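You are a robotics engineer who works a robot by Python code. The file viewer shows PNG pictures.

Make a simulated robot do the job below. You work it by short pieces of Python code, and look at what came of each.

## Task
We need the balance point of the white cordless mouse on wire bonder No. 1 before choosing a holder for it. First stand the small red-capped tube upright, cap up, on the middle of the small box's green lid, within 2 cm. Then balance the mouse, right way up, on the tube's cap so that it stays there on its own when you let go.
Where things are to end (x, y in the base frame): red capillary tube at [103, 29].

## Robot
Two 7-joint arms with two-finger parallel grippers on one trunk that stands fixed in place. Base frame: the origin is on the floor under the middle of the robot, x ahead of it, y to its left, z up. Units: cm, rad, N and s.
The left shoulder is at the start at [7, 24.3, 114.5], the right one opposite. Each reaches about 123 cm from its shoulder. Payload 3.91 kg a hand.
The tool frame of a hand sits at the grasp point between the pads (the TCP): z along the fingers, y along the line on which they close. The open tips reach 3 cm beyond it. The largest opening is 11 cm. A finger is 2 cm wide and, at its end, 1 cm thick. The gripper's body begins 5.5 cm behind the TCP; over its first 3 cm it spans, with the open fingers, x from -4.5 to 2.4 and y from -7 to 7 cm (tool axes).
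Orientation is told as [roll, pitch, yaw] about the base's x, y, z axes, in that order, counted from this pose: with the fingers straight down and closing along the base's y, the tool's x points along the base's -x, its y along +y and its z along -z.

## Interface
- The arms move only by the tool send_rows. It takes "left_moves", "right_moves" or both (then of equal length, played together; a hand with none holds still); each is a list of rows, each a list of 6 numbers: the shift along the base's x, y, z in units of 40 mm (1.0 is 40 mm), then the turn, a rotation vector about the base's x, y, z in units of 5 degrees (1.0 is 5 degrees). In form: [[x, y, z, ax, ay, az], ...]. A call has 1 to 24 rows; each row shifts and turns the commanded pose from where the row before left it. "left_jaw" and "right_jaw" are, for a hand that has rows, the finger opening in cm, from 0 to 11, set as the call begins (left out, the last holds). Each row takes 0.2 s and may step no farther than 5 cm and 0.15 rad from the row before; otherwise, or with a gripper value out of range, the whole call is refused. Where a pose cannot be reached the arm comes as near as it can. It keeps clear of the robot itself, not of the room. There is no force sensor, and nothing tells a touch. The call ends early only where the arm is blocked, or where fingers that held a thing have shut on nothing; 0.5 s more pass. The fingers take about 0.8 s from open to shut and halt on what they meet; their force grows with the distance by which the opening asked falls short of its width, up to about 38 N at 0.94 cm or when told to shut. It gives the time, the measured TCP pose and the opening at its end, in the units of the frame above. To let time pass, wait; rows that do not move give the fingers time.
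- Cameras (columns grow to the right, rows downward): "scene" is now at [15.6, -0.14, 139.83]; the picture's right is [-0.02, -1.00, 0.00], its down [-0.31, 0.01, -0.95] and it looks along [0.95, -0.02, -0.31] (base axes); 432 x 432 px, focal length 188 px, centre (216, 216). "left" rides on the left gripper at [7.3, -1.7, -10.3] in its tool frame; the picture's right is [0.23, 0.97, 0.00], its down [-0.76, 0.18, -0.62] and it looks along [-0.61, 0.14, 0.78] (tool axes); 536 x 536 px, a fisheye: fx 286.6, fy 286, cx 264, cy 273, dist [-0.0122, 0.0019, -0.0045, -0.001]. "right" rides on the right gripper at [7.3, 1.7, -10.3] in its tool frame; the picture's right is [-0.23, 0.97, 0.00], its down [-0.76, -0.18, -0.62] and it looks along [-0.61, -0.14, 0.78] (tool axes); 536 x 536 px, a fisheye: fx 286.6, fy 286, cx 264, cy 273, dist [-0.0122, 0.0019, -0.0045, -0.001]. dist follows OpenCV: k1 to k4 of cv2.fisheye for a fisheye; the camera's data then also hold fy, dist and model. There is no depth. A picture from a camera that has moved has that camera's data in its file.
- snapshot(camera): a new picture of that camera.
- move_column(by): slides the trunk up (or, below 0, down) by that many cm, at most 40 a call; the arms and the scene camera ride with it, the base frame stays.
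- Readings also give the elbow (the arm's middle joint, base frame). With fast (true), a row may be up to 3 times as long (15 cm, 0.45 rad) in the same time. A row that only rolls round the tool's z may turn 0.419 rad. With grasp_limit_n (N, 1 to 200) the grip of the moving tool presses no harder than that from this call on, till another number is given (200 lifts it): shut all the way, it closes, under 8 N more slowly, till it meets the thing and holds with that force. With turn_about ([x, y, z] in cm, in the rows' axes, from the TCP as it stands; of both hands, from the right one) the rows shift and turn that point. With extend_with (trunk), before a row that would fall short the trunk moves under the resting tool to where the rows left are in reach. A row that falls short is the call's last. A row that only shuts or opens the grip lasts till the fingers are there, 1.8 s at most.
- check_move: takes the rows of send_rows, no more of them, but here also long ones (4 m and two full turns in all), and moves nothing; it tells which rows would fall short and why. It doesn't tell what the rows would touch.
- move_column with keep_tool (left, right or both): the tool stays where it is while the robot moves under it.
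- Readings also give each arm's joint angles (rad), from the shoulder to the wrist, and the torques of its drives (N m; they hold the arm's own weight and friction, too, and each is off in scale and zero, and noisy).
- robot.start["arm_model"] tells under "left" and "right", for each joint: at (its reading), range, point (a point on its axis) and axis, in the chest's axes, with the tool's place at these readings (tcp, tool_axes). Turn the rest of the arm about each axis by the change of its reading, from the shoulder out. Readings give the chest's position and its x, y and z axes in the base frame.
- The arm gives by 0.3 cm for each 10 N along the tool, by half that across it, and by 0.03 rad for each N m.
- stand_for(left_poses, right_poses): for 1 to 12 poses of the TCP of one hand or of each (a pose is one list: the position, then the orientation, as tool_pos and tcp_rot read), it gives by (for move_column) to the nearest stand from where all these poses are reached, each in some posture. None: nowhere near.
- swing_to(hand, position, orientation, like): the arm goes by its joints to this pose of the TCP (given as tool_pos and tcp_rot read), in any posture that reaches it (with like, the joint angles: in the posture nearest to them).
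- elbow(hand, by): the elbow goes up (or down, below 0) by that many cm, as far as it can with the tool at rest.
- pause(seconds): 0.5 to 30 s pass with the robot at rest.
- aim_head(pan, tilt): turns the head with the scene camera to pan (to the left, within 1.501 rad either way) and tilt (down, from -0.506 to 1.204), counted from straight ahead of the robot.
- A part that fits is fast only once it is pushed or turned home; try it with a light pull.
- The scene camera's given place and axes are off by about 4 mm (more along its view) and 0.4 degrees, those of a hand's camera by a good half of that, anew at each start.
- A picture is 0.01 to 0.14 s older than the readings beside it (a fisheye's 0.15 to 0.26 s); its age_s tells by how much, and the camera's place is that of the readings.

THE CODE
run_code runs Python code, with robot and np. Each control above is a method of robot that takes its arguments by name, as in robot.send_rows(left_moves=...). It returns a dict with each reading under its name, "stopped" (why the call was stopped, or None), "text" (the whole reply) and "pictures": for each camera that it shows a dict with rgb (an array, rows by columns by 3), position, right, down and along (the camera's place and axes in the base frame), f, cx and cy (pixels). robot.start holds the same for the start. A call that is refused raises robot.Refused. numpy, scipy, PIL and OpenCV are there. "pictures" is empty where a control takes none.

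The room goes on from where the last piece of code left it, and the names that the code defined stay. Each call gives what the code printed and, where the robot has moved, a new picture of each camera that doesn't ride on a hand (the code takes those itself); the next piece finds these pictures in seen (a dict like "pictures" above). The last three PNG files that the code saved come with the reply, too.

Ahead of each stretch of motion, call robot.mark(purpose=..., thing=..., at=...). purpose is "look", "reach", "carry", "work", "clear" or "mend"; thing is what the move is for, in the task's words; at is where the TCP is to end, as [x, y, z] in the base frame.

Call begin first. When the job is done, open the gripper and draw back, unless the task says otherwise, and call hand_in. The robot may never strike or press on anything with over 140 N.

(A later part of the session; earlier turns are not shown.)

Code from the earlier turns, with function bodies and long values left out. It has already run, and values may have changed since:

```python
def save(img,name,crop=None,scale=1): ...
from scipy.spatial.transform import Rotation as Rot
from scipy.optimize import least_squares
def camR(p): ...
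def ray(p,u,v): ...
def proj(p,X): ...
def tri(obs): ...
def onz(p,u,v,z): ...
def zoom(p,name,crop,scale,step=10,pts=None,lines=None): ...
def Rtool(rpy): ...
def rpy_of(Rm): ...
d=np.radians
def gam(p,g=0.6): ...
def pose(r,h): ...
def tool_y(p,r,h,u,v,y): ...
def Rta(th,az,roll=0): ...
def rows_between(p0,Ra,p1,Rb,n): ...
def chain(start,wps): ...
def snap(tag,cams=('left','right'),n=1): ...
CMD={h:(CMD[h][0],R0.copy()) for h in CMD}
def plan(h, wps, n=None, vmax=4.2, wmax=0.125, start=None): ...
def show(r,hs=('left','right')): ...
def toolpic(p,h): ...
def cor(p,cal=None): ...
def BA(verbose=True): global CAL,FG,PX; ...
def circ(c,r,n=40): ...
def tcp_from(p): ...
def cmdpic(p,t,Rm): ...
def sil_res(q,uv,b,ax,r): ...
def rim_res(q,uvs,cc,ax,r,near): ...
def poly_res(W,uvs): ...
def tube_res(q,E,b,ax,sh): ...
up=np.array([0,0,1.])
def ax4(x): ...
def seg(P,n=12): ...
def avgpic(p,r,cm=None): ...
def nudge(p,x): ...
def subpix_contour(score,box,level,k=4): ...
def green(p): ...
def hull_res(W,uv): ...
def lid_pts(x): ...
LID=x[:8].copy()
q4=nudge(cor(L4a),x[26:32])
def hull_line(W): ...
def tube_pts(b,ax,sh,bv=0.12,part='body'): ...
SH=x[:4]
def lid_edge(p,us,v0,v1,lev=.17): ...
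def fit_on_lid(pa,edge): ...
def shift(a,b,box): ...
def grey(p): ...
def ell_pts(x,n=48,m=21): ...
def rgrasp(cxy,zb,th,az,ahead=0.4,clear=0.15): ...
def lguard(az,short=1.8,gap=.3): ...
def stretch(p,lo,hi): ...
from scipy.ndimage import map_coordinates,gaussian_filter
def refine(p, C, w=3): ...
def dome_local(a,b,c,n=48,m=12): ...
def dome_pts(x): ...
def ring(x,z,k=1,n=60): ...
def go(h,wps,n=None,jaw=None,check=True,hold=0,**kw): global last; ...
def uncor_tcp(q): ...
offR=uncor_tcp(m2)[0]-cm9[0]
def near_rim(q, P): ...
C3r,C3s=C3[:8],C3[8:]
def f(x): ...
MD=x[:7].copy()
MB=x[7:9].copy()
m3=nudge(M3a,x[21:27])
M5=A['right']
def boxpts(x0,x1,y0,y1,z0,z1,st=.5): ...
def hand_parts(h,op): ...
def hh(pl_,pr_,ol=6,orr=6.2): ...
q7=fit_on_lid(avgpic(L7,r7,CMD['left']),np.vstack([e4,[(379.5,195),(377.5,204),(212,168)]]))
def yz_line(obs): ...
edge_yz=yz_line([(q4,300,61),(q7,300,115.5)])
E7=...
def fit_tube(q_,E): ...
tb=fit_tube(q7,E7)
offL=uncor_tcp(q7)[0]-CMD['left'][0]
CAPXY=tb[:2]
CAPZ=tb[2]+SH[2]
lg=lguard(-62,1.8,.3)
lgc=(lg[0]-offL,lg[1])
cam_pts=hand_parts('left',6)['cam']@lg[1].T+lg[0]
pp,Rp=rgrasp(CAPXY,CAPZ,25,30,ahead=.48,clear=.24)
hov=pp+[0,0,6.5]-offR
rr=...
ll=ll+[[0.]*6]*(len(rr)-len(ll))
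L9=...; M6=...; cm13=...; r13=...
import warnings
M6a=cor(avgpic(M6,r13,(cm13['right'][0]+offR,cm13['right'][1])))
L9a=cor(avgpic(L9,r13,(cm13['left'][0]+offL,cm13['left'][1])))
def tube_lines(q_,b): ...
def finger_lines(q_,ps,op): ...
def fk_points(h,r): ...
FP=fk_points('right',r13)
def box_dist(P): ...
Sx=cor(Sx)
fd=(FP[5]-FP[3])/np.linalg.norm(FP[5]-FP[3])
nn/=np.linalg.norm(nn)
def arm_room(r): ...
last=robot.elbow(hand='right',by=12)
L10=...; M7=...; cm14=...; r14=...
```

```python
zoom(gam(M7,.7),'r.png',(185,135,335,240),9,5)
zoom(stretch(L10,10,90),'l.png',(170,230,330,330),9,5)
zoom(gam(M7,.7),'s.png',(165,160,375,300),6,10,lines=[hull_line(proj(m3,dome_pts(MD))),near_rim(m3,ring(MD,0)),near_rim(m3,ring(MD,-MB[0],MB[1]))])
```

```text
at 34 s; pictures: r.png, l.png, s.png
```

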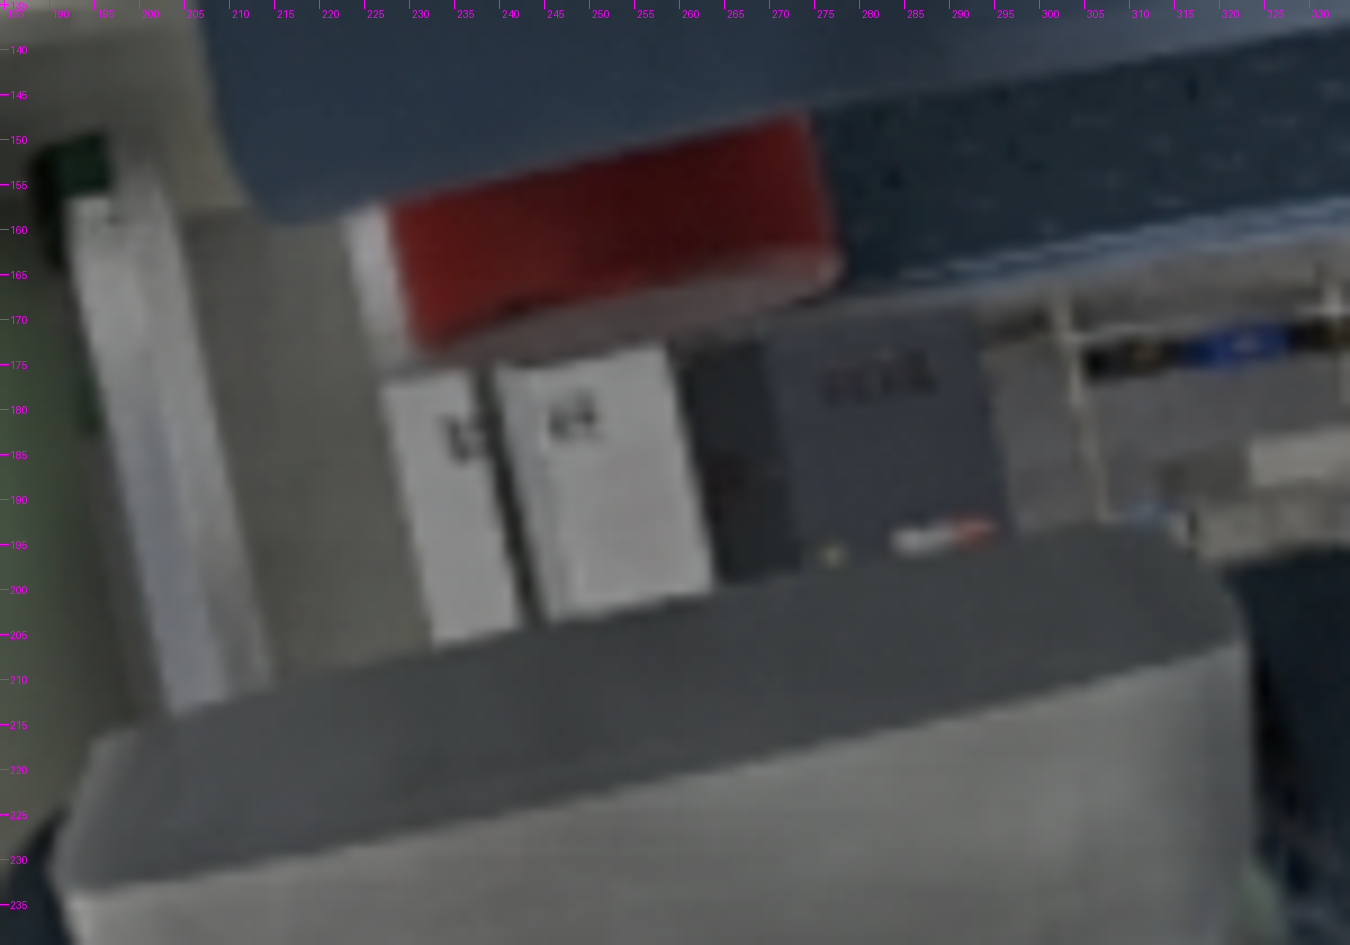

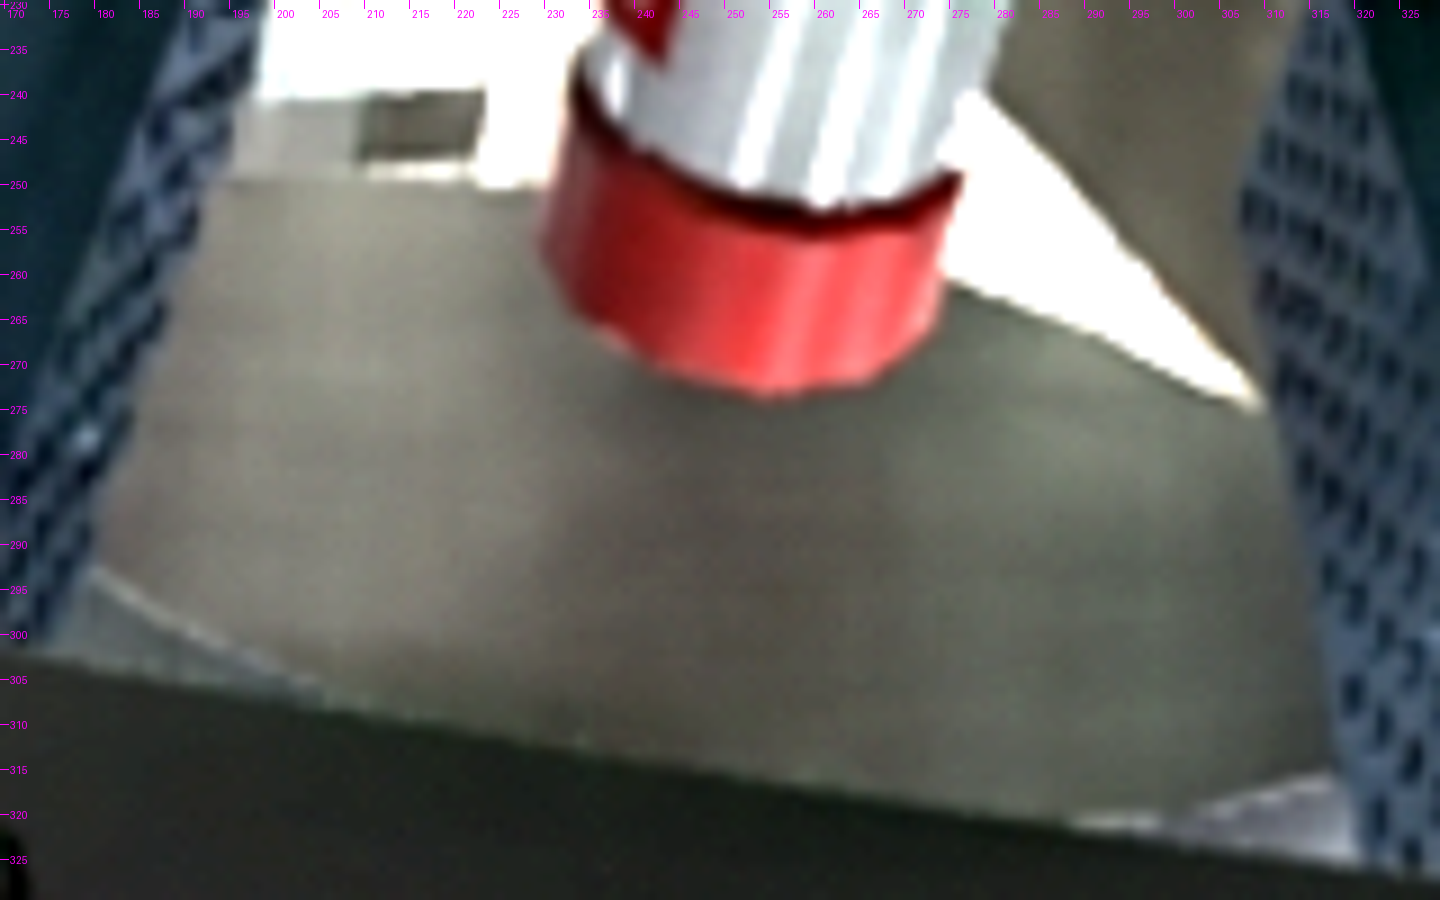

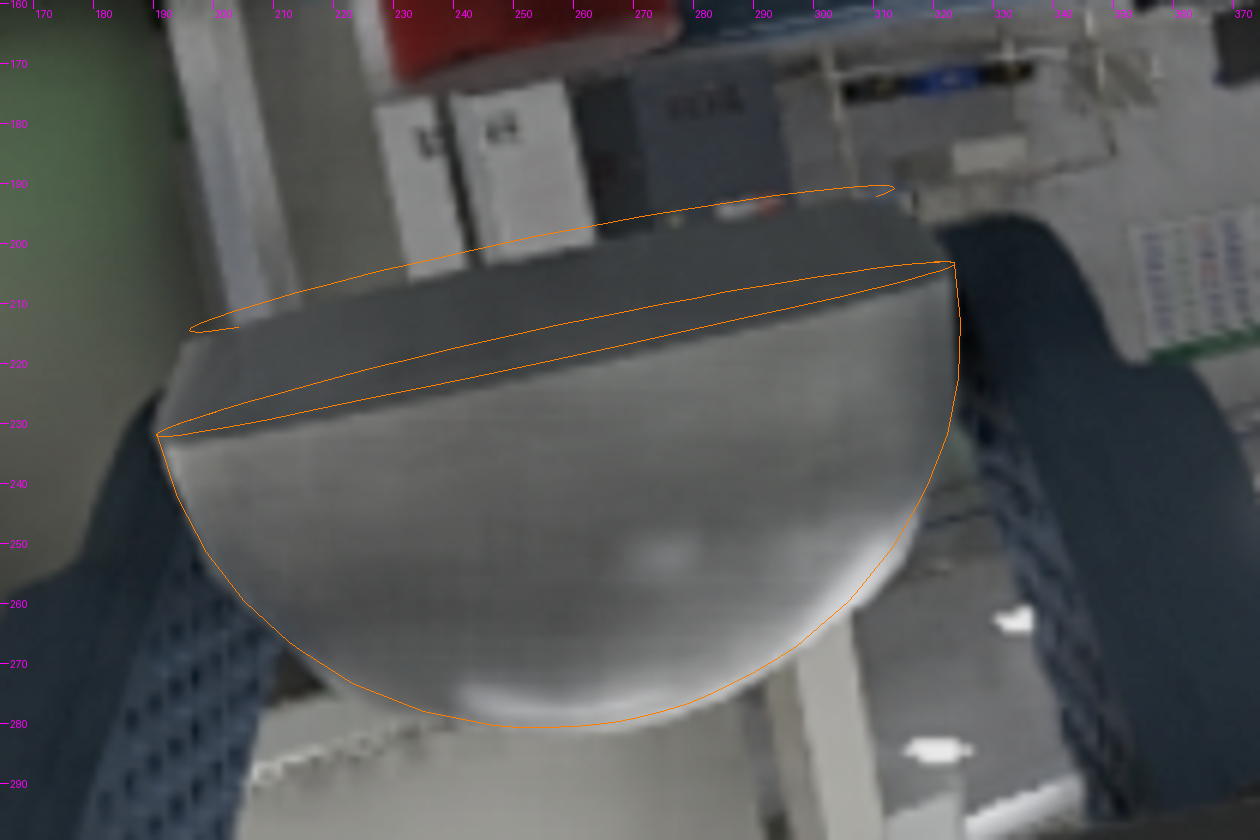

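```python
M7a=cor(avgpic(M7,r14,(cm14['right'][0]+offR,cm14['right'][1]))); L10a=cor(avgpic(L10,r14,(cm14['left'][0]+offL,cm14['left'][1])))
OBS7=dict(
 Rcap=dict(cap=[(227.7,159),(230,171),(274.8,150),(277.8,163)],tf=[(240,175),(250,174),(258,172.6),(270,169.8)],tn=[(240,170.2),(252,166.5),(264,163.7),(272,162.4)]),
 Lcap=dict(cap=[(232.3,242),(229.8,254),(276.6,250),(274,261)],tn=[(233,263.5),(242,269.7),(254,273.6),(266,272),(272,266.5)],cn=[(236,245.5),(245,251.3),(252,254.5),(260,255.8),(270,254.3)]),
 Lfar=[(196,249.2),(210,249.3),(220,249.9),(228,250.4),(277,260.7),(288,265),(298,270.3),(307,274.6)],
 Lnear=[(181,293),(190,298.5),(200,303.5),(292,320.2),(300,319.7),(308,317.6),(316,315.2)],
 Rbase=[(198,215.5),(207,213),(222,209),(237,205.5),(250,202.5),(261,200.6),(287,196),(303,193.5),(311,193)],
 Rrim=[(194,233.2),(205,231.7),(220,228.8),(240,224.8),(260,220.7),(280,216.1),(300,211.4),(320,206.5)],
 Rsil=refine(M7,C3s+[-.3,1.3],2),
 Rfn=[(218,159),(226,157),(250,151.8),(272,147),(300,142),(330,138)],   # near left finger, inner top edge
 Rff=[(290,164.3),(310,160.5),(330,157)])                                  # far left finger, inner top edge
def mouse_R(x): return Rot.from_euler('z',x[5]).as_matrix()@Rot.from_euler('xy',x[3:5]).as_matrix()
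def mring(x,z,k,n=61):
    th=np.linspace(0,2*np.pi,n); return np.c_[k*MD[4]*np.cos(th),k*MD[5]*np.sin(th),np.full(n,z)]@mouse_R(x).T+x[:3]
def mdome(x): return (dome_local(*MD[4:7])+[0,0,MB[0]])@mouse_R(x).T+x[:3]
def joint_fit(Ra,La,O,x0=None):
    def f(x):
        qr_=nudge(Ra,x[6:12]); ql_=nudge(La,x[12:18]); k=x[18]; out=[]
        out+=tube_res(qr_,O['Rcap'],tb,up,SH)+tube_res(ql_,O['Lcap'],tb,up,SH)
        out+=list(hull_res(proj(ql_,mring(x,0,k)),np.array(O['Lfar']+O['Lnear'],float)))
        out+=list(hull_res(proj(qr_,np.vstack([mring(x,0,k),mring(x,.5,1)])),np.array(O['Rbase'],float)))
        out+=poly_res(near_rim(qr_,mring(x,MB[0],1)),np.array(O['Rrim'],float))
        out+=list(hull_res(proj(qr_,mdome(x)),O['Rsil'])*.6)
        tl,Rl=uncor_tcp(ql_)
        for key,sy in (('Rfn',-1),('Rff',1)):
            if key in O: out+=list(np.array(poly_res(proj(qr_,np.linspace([-1,sy*3.02,-6],[-1,sy*3.02,3.5],30)@Rl.T+tl),np.array(O[key],float)))*.5)
        return np.r_[np.array(out)/.5,x[6:9]/.1,x[9:12]/.002,x[12:15]/.1,x[15:18]/.002,(k-.89)/.02]
    s=least_squares(f,np.r_[x0 if x0 is not None else np.r_[CAPXY,CAPZ+1.4,0,0,d(30)],np.zeros(12),.89]); x=s.x; sd=np.sqrt(np.diag(np.linalg.inv(s.jac.T@s.jac)))
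    Ry=Rot.from_euler('z',x[5]).as_matrix()
    print('mouse base centre rel. cap top (fwd,left,up)',Ry.T@(x[:3]-np.r_[CAPXY,CAPZ]),'roll,pitch,yaw',np.degrees(x[3:6]),'sd',sd[:3],np.degrees(sd[3:6]),'k',x[18],'rms',np.std(s.fun))
    print('nudges',x[6:18]*np.tile([1,1,1,57,57,57],2))
    qr_=nudge(Ra,x[6:12]); ql_=nudge(La,x[12:18]); tl,Rl=uncor_tcp(ql_)
    print('guard tops rel. cap top',[np.round(Ry.T@(tl+Rl@[-1,sy*3.5,1.8]-np.r_[CAPXY,CAPZ]),2) for sy in (-1,1)])
    return x,qr_,ql_
x7,m7,l10=joint_fit(M7a,L10a,OBS7)
print('offR',uncor_tcp(m7)[0]-CMD['right'][0],np.degrees(rpy_of(uncor_tcp(m7)[1])))
zoom(gam(M7,.7),'r.png',(185,135,335,290),7,5,lines=tube_lines(m7,tb)+finger_lines(m7,uncor_tcp(l10),6.05)+[proj(m7,mring(x7,0,x7[18])),near_rim(m7,mring(x7,MB[0],1)),hull_line(proj(m7,mdome(x7)))])
zoom(gam(L10,.7),'l.png',(130,200,370,340),6,10,lines=tube_lines(l10,tb)+[proj(l10,mring(x7,0,x7[18]))])
```

```text
mouse base centre rel. cap top (fwd,left,up) [ 0.15 -0.22  1.75] roll,pitch,yaw [-0.16 -0.97 29.51] sd [0.03 0.02 0.02] [0.2  0.22 0.52] k 0.8849833217571966 rms 0.9860860414122076
nudges [ 0.03 -0.14  0.29  0.01 -0.02 -0.05  0.08 -0.08 -0.01 -0.02  0.    0.  ]
guard tops rel. cap top [array([-3.47,  0.17, -0.37]), array([ 3.52, -0.  , -0.37])]
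offR [-0.07 -0.17  0.42] [ -0.19 -65.18  29.88]
at 34 s; pictures: r.png, l.png
```

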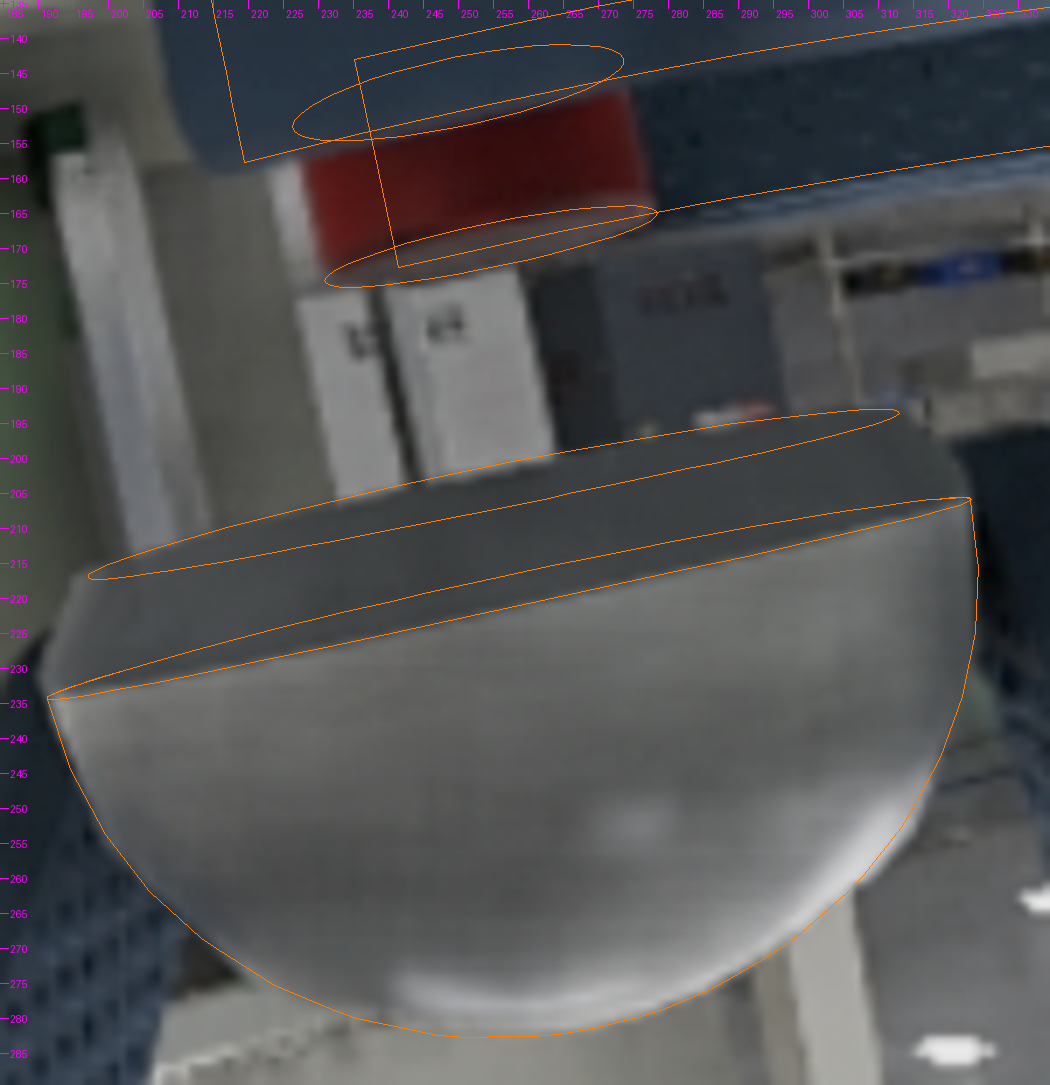

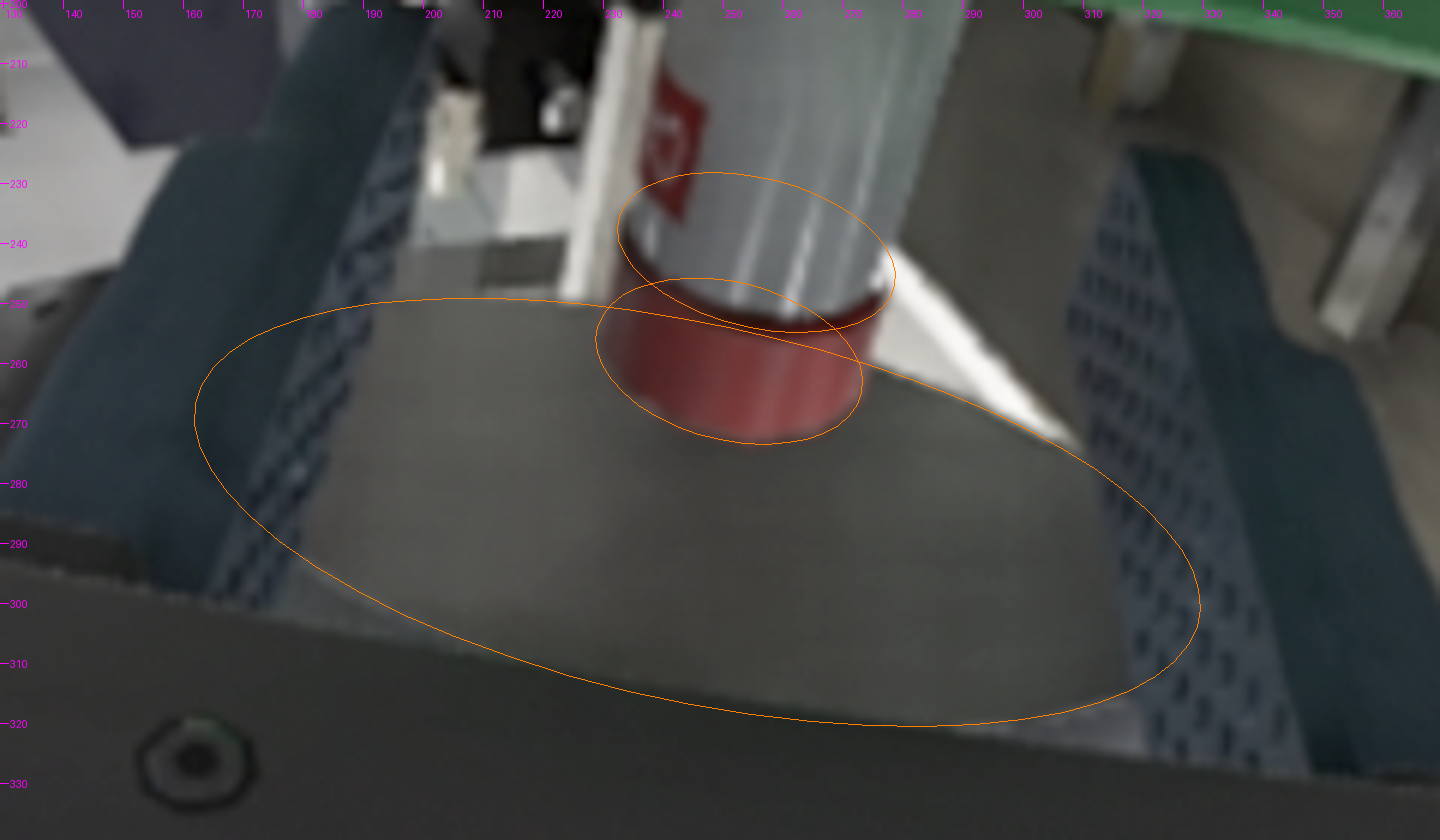

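```python
Ry=Rot.from_euler('z',d(30)).as_matrix()
t7,R7=uncor_tcp(m7); mtool=R7.T@(x7[:3]-t7)
tc,Rc=CMD['right']; mc=tc+Rc@mtool
Rp2=Rot.from_rotvec(Ry@[d(.15),d(.3),0]).as_matrix()@Rc
goalR=mc+Ry@[-.15,.22,-1.58]-Rp2@mtool
robot.mark(purpose='carry',thing='white cordless mouse',at=[float(x) for x in goalR-[0,0,.17]])
go('right',[(goalR,Rp2)],n=5,hold=1)
print('axis to console',arm_room(last))
A=snap('near',('right','left'),6); r15=last
for k in A: A[k]['cam']=k
M8=A['right']; L11=A['left']; cm15=dict(CMD)
zoom(gam(M8,.6),'r.png',(185,160,335,240),9,5)
zoom(gam(L11,.6),'l.png',(170,215,330,325),8,5)
```

```text
6 rows
t 35.5 stopped None
right [101.57, 27.51, 93.54] [0.007, -1.131, 0.511] open 6.14 cmd [101.8   27.62  93.21] [0.006, -1.129, 0.518] 
  q [1.593, 0.051, -1.852, 1.194, 0.524, -0.595, 1.382] elbow [60.85, -23.24, 114.55] tq [36.29, -0.23, 18.96, 0.78, -0.12, 0.38, -0.06]
axis to console 7.937635286265712
at 36 s; pictures: scene, r.png, l.png
```

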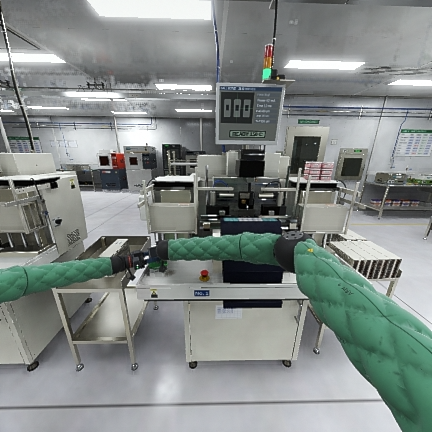

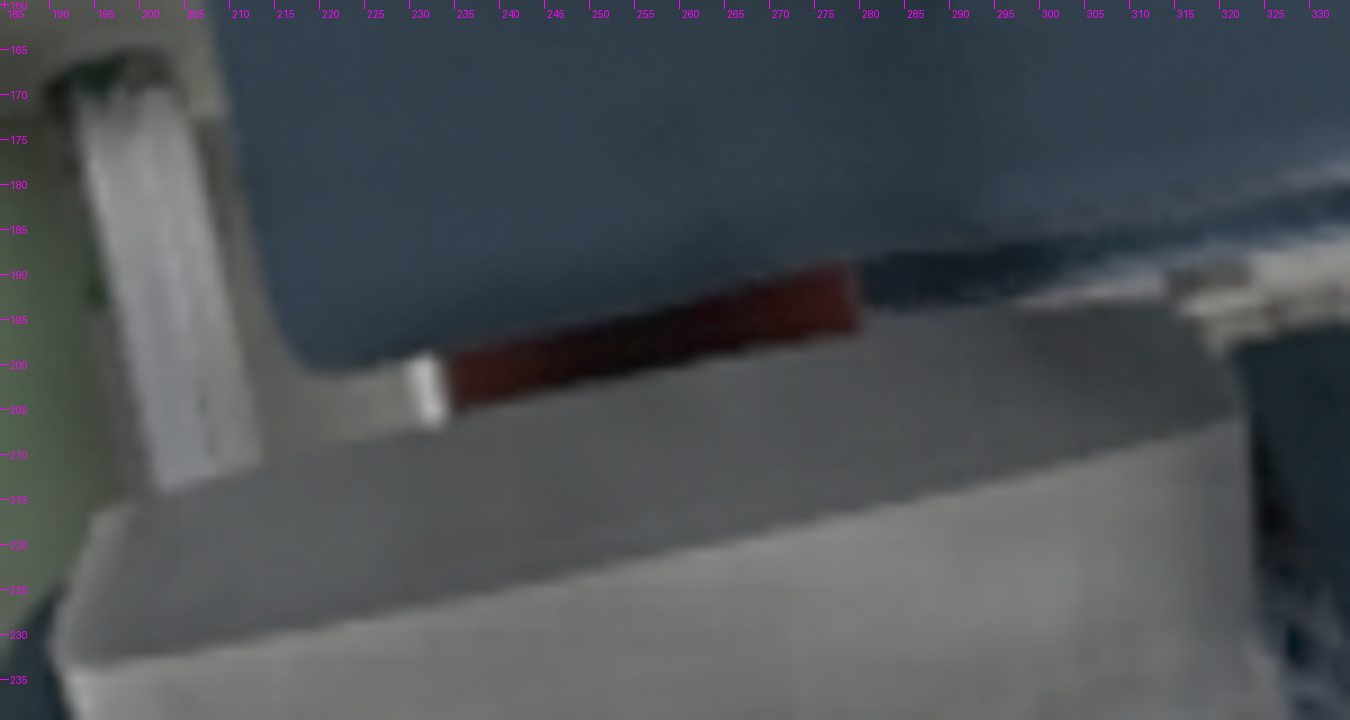

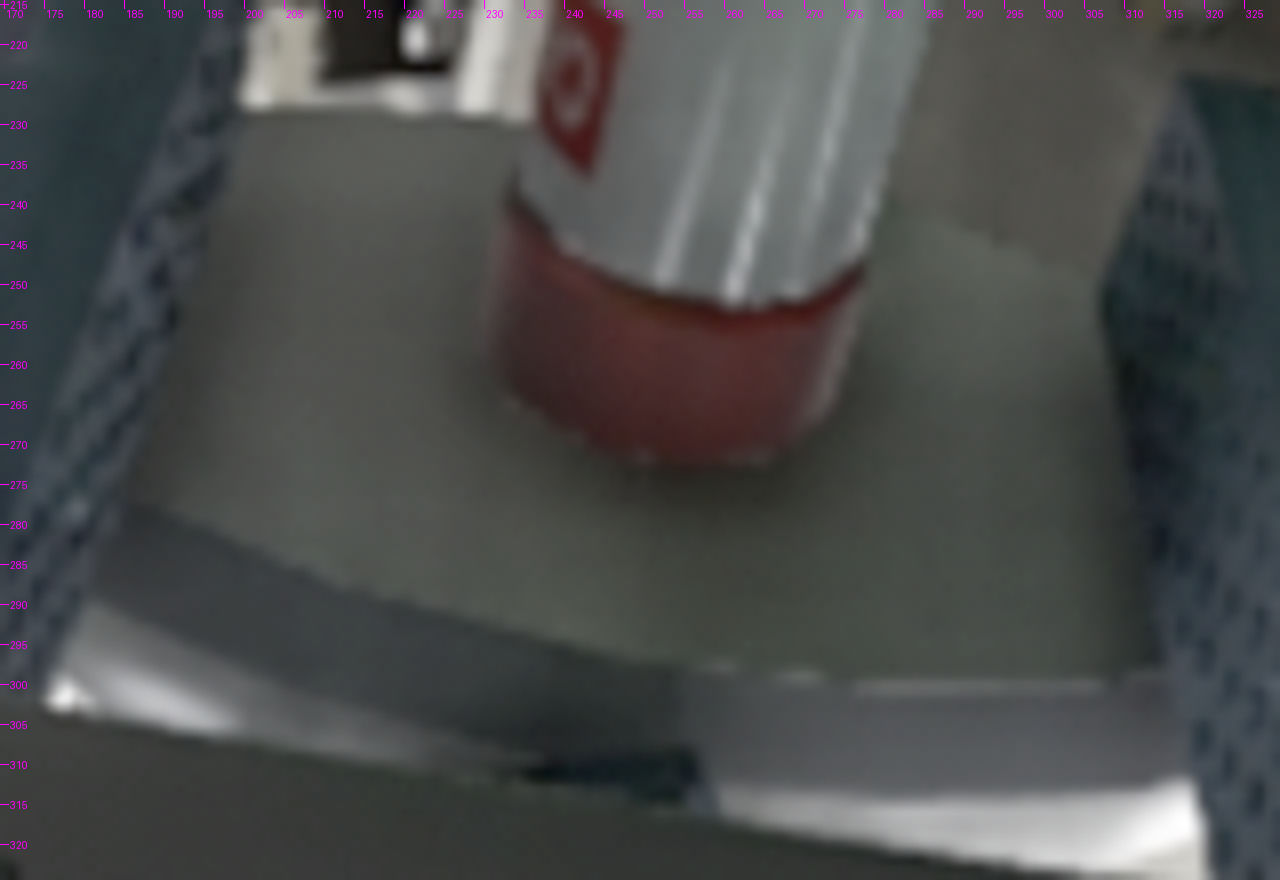

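```python
offR2=uncor_tcp(m7)[0]-cm14['right'][0]
def repose(q_,p):
    q=dict(q_); q['rgb']=p['rgb']; return q
M8a=nudge(cor(avgpic(M8,r15,(cm15['right'][0]+offR,cm15['right'][1]))),x7[6:12]); L11a=repose(l10,L11)
print('left view shift',shift(L10,L11,(236,180,300,226)))
OBS8=dict(OBS7)
OBS8.update(Rcap=dict(cap=[(232.8,200),(233.8,205),(279.3,190),(280.4,195)]),
 Lcap=dict(cap=[(232.3,242),(229.8,254),(277.3,250),(275,261)],tn=[(233,263.5),(242,269.7),(254,273),(266,272),(272,267.5)],cn=[(236,245.5),(245,251.3),(252,254.5),(260,255.8),(270,254.3)]),
 Lfar=[(202,228),(212,228.1),(222,228.9),(233,229.9),(283,240.7),(295,245),(305,249.3)],
 Lnear=[(187,277.3),(200,283),(215,288.3),(235,294),(250,297.3),(270,299.4),(285,300.3),(300,299.8),(313,298)],
 Rfn=[(222,201.3),(232,198.8),(250,195.3),(265,191.7),(278,188.8),(300,185.3),(330,180)]); OBS8.pop('Rff')
x8,m8,l11=joint_fit(M8a,L11a,OBS8,np.r_[CAPXY,CAPZ+.2,x7[3:6]])
print(uncor_tcp(m8)[0]-uncor_tcp(m7)[0])
def jac(h,r):
    m=robot.start['arm_model'][h]; Rm=np.eye(3); ax=[]
    for i in range(7):
        ax.append(Rm@m['axis'][i]); Rm=Rm@Rot.from_rotvec(np.array(m['axis'][i])*(r[h+'_joint angles'][i]-m['at'][i])).as_matrix()
    ax=np.array(ax)@np.array(r['chest axes']); FP=fk_points(h,r)
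    return np.cross(ax,FP[7]-FP[:7])/100
print('torque per N up',-jac('right',r15)[:,2]); print('change',np.array(r15['right_joint torques'])-r14['right_joint torques'])
zoom(gam(M8,.6),'r.png',(185,100,335,240),7,5,lines=tube_lines(m8,tb)+finger_lines(m8,uncor_tcp(l11),6.05)+[proj(m8,mring(x8,0,x8[18]))])
zoom(gam(L11,.6),'l.png',(130,200,370,340),6,10,lines=tube_lines(l11,tb)+[proj(l11,mring(x8,0,x8[18]))])
save(np.hstack([gam(M8,.7)['rgb'],gam(L11,.7)['rgb']]),'s.png',None,1.5)
```

```text
left view shift (array([ 0.51, -0.1 ], dtype=float32), 0.961774095301283)
mouse base centre rel. cap top (fwd,left,up) [-0.04 -0.03  0.09] roll,pitch,yaw [ 0.25 -0.7  28.15] sd [0.04 0.02 0.02] [0.21 0.2  0.58] k 0.8926813676658372 rms 0.853803837949217
nudges [ 0.01  0.02 -0.21 -0.05  0.08 -0.03  0.02 -0.06  0.03  0.01 -0.05  0.03]
guard tops rel. cap top [array([-3.49,  0.03, -0.34]), array([ 3.51,  0.03, -0.33])]
[-0.28  0.09 -1.66]
torque per N up [-0.93 -0.01 -0.56  0.11  0.09 -0.03 -0.  ]
change [-2.26 -0.45 -3.51  2.26  0.57 -0.22 -0.2 ]
at 36 s; pictures: r.png, l.png, s.png
```

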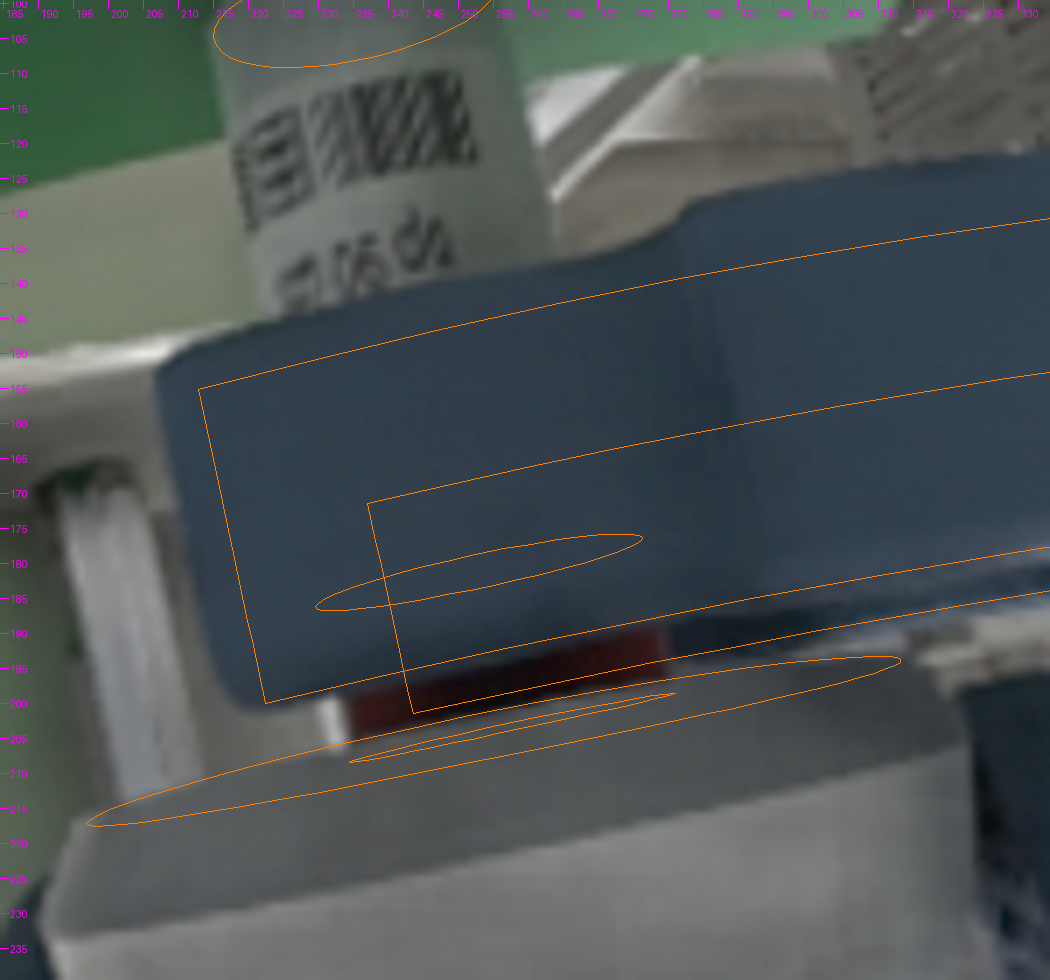

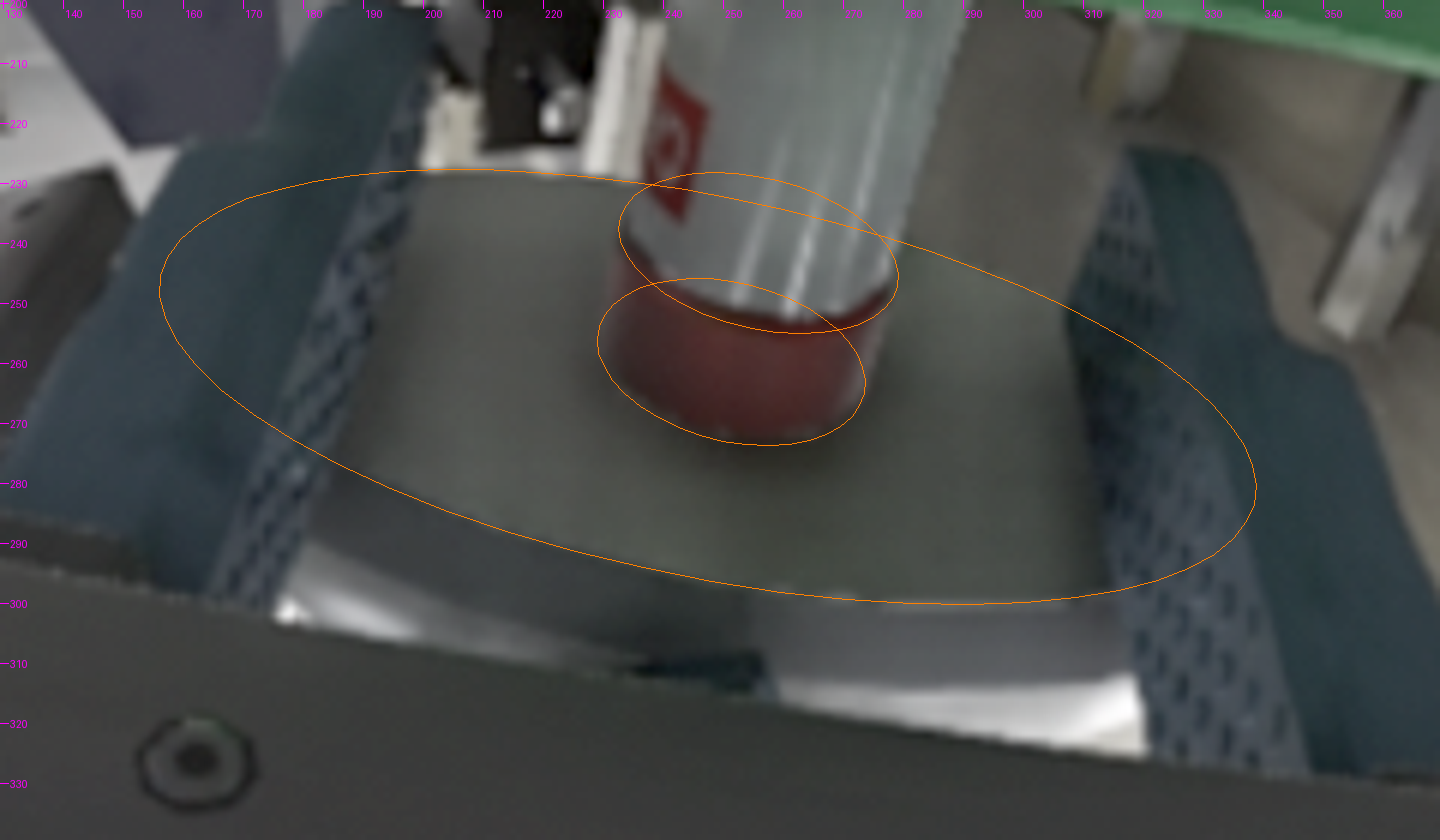

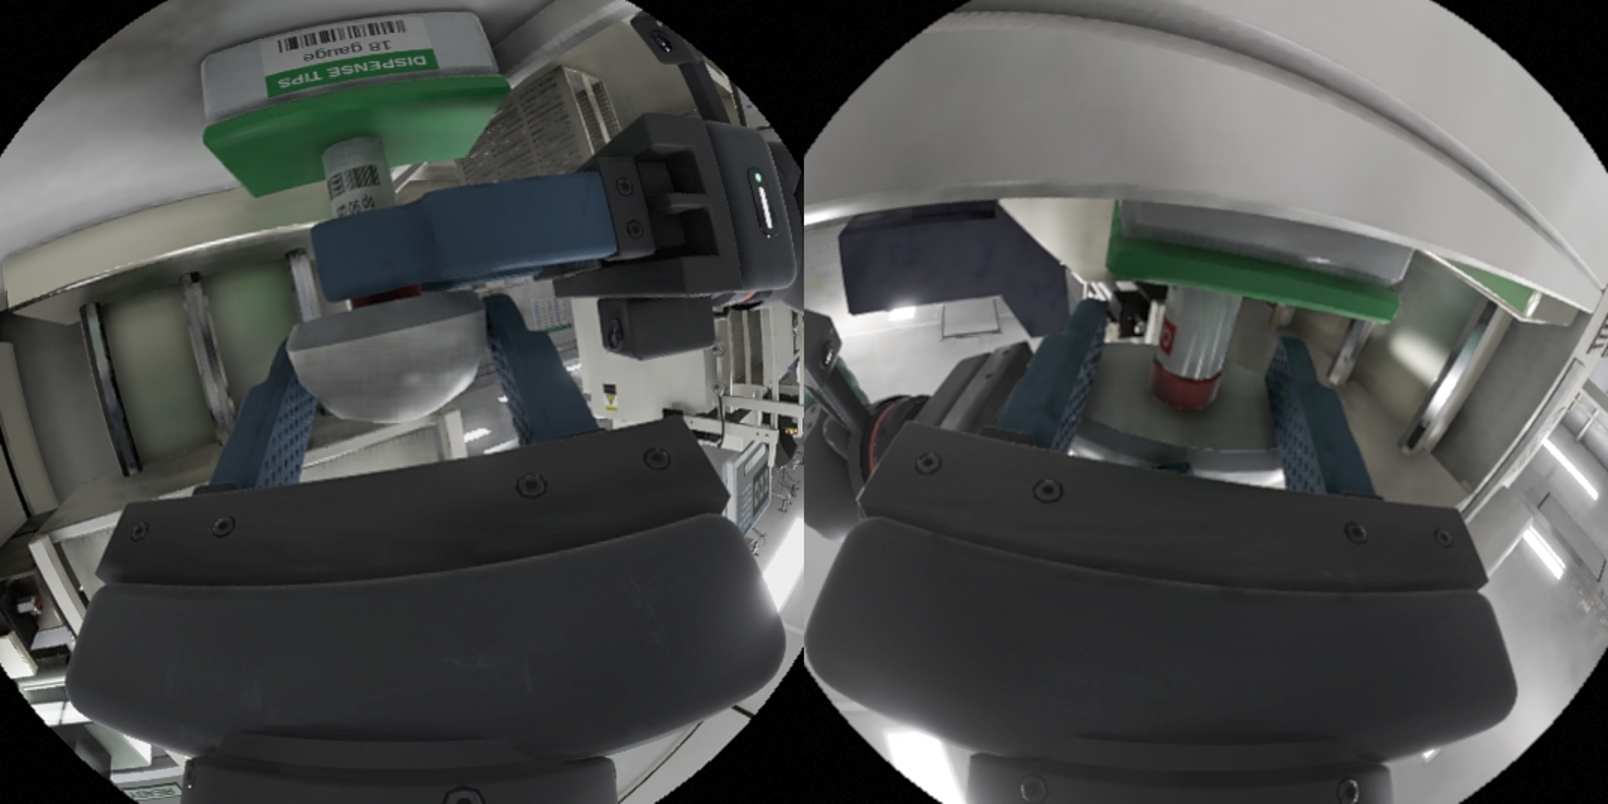

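```python
seat=CMD['right'][0]-[0,0,.08]
go('right',[(seat,Rp2)],n=1,hold=2,check=False)
A=snap('seated',('right','left'),6); r16=last
for k in A: A[k]['cam']=k
M9=A['right']; L12=A['left']
print('guard in right view',shift(M8,M9,(203,140,300,196)),'tube',shift(M8,M9,(216,100,262,136)),'mouse',shift(M8,M9,(200,215,320,275)))
print('left view: tube',shift(L11,L12,(236,180,300,226)),'mouse',shift(L11,L12,(215,280,312,312)))
robot.mark(purpose='clear',thing='white cordless mouse',at=[float(x) for x in seat])
last=robot.send_rows(right_moves=[[0.]*6]*4,right_jaw=7.0); show(last)
A=snap('eased',('right','left'),6); r17=last
for k in A: A[k]['cam']=k
M10=A['right']; L13=A['left']
save(np.vstack([gam(M9,.6)['rgb'][90:300,150:380],gam(M10,.6)['rgb'][90:300,150:380]]),'r.png',None,3.5)
save(np.vstack([gam(L12,.6)['rgb'][180:335,140:370],gam(L13,.6)['rgb'][180:335,140:370]]),'l.png',None,4.5)
```

```text
3 rows
t 36.2 stopped None
right [101.57, 27.5, 93.51] [0.005, -1.133, 0.514] open 6.14 cmd [101.8   27.62  93.13] [0.006, -1.129, 0.518] 
  q [1.592, 0.051, -1.848, 1.192, 0.517, -0.595, 1.386] elbow [61.24, -23.35, 114.66] tq [33.5, 0.72, 16.11, -0.48, 0.55, 0.43, 0.08]
guard in right view (array([0.52, 1.46], dtype=float32), 0.8528252173876342) tube (array([0.06, 0.18], dtype=float32), 0.922700654491686) mouse (array([ 0.04, -0.12], dtype=float32), 0.9980237178086023)
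left view: tube (array([ 0.19, -1.49], dtype=float32), 0.9727363443105191) mouse (array([ 0.14, -1.29], dtype=float32), 0.9595521519971075)
t 37.4 stopped None
left [102.46, 30.18, 89.68] [-0.006, -1.568, -1.071] open 5.98 cmd [102.51  30.03  89.69] [-1.082, -1.571, 0.0] 
  q [1.489, 0.777, -1.915, 1.157, 0.527, 0.794, 0.997] elbow [47.59, 59.52, 109.88] tq [47.28, 4.64, 22.78, -0.53, 0.29, 0.06, 0.05]
right [101.73, 27.64, 93.19] [0.007, -1.135, 0.514] open 6.98 cmd [101.8   27.62  93.13] [0.006, -1.129, 0.518] 
  q [1.588, 0.051, -1.848, 1.192, 0.513, -0.595, 1.386] elbow [61.18, -23.32, 114.65] tq [38.56, 1.52, 20.32, -1.03, -0.79, 0.25, 0.03]
at 37 s; pictures: scene, r.png, l.png
```

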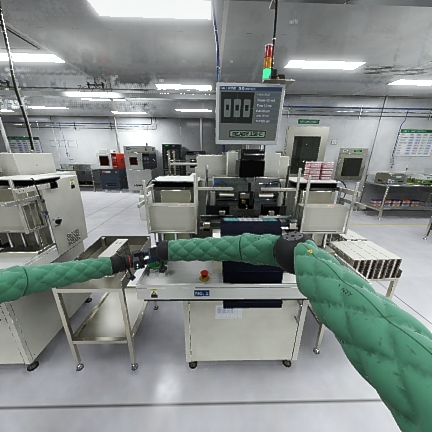

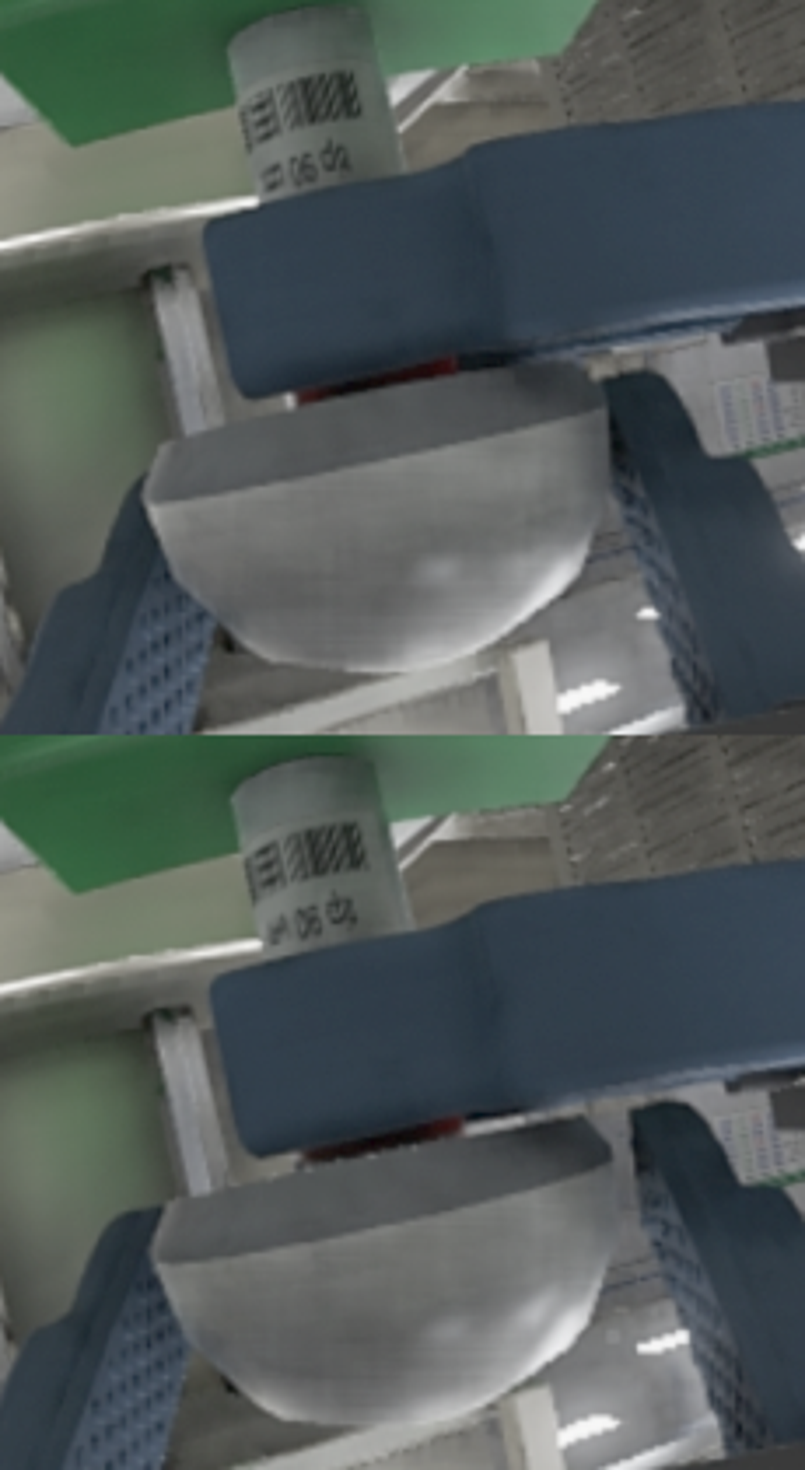

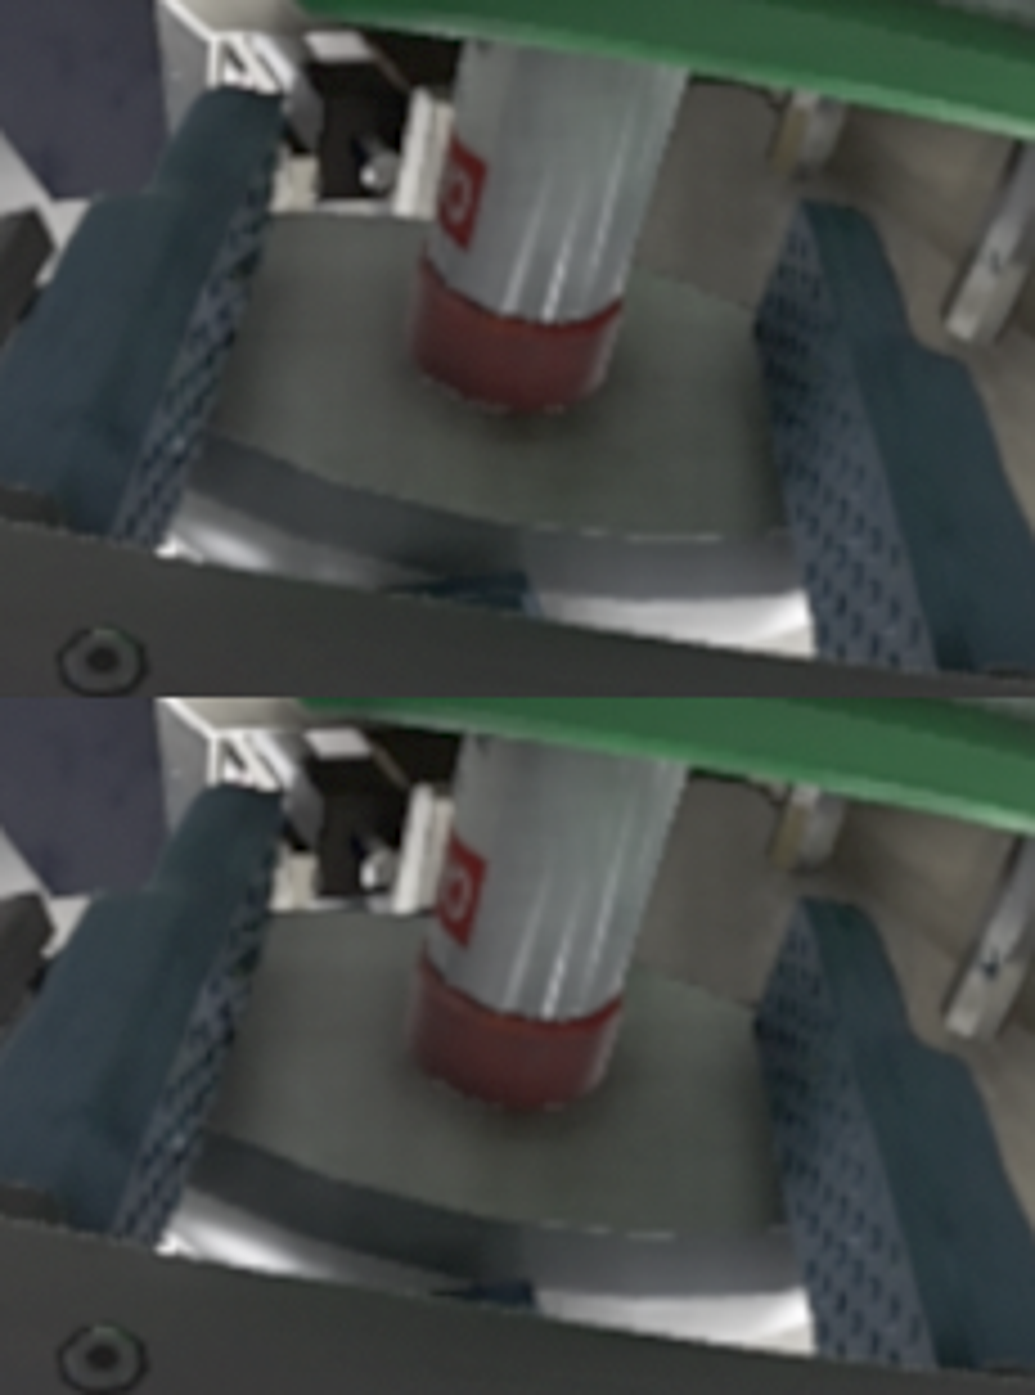

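```python
zoom(gam(M10,.55),'r.png',(180,165,345,255),8,5)
zoom(gam(L13,.55),'l.png',(170,215,330,325),8,5)
def vedge(p,u,v0,v1):
    g=gaussian_filter(p['rgb'].astype(float),(0.7,1.5,0)); gr=np.linalg.norm(np.gradient(g[v0:v1,u],axis=0),axis=1); w=np.clip(gr-.5*gr.max(),0,None); return v0+(w@np.arange(len(w)))/w.sum()
for nm,p in (('near',L11),('seated',L12),('eased',L13)):
    print(nm,np.array([vedge(p,203,222,233),vedge(p,231,223,235),vedge(p,190,273,283),vedge(p,205,279,290),vedge(p,270,308,317),vedge(p,300,307,318),vedge(p,314,306,318)]))
```

```text
near [227.74 228.68 278.57 284.94 313.73 314.33 313.59]
seated [226.23 227.43 277.34 282.71 312.26 313.03 312.32]
eased [226.53 226.78 276.96 282.48 312.29 312.97 312.33]
at 37 s; pictures: r.png, l.png
```

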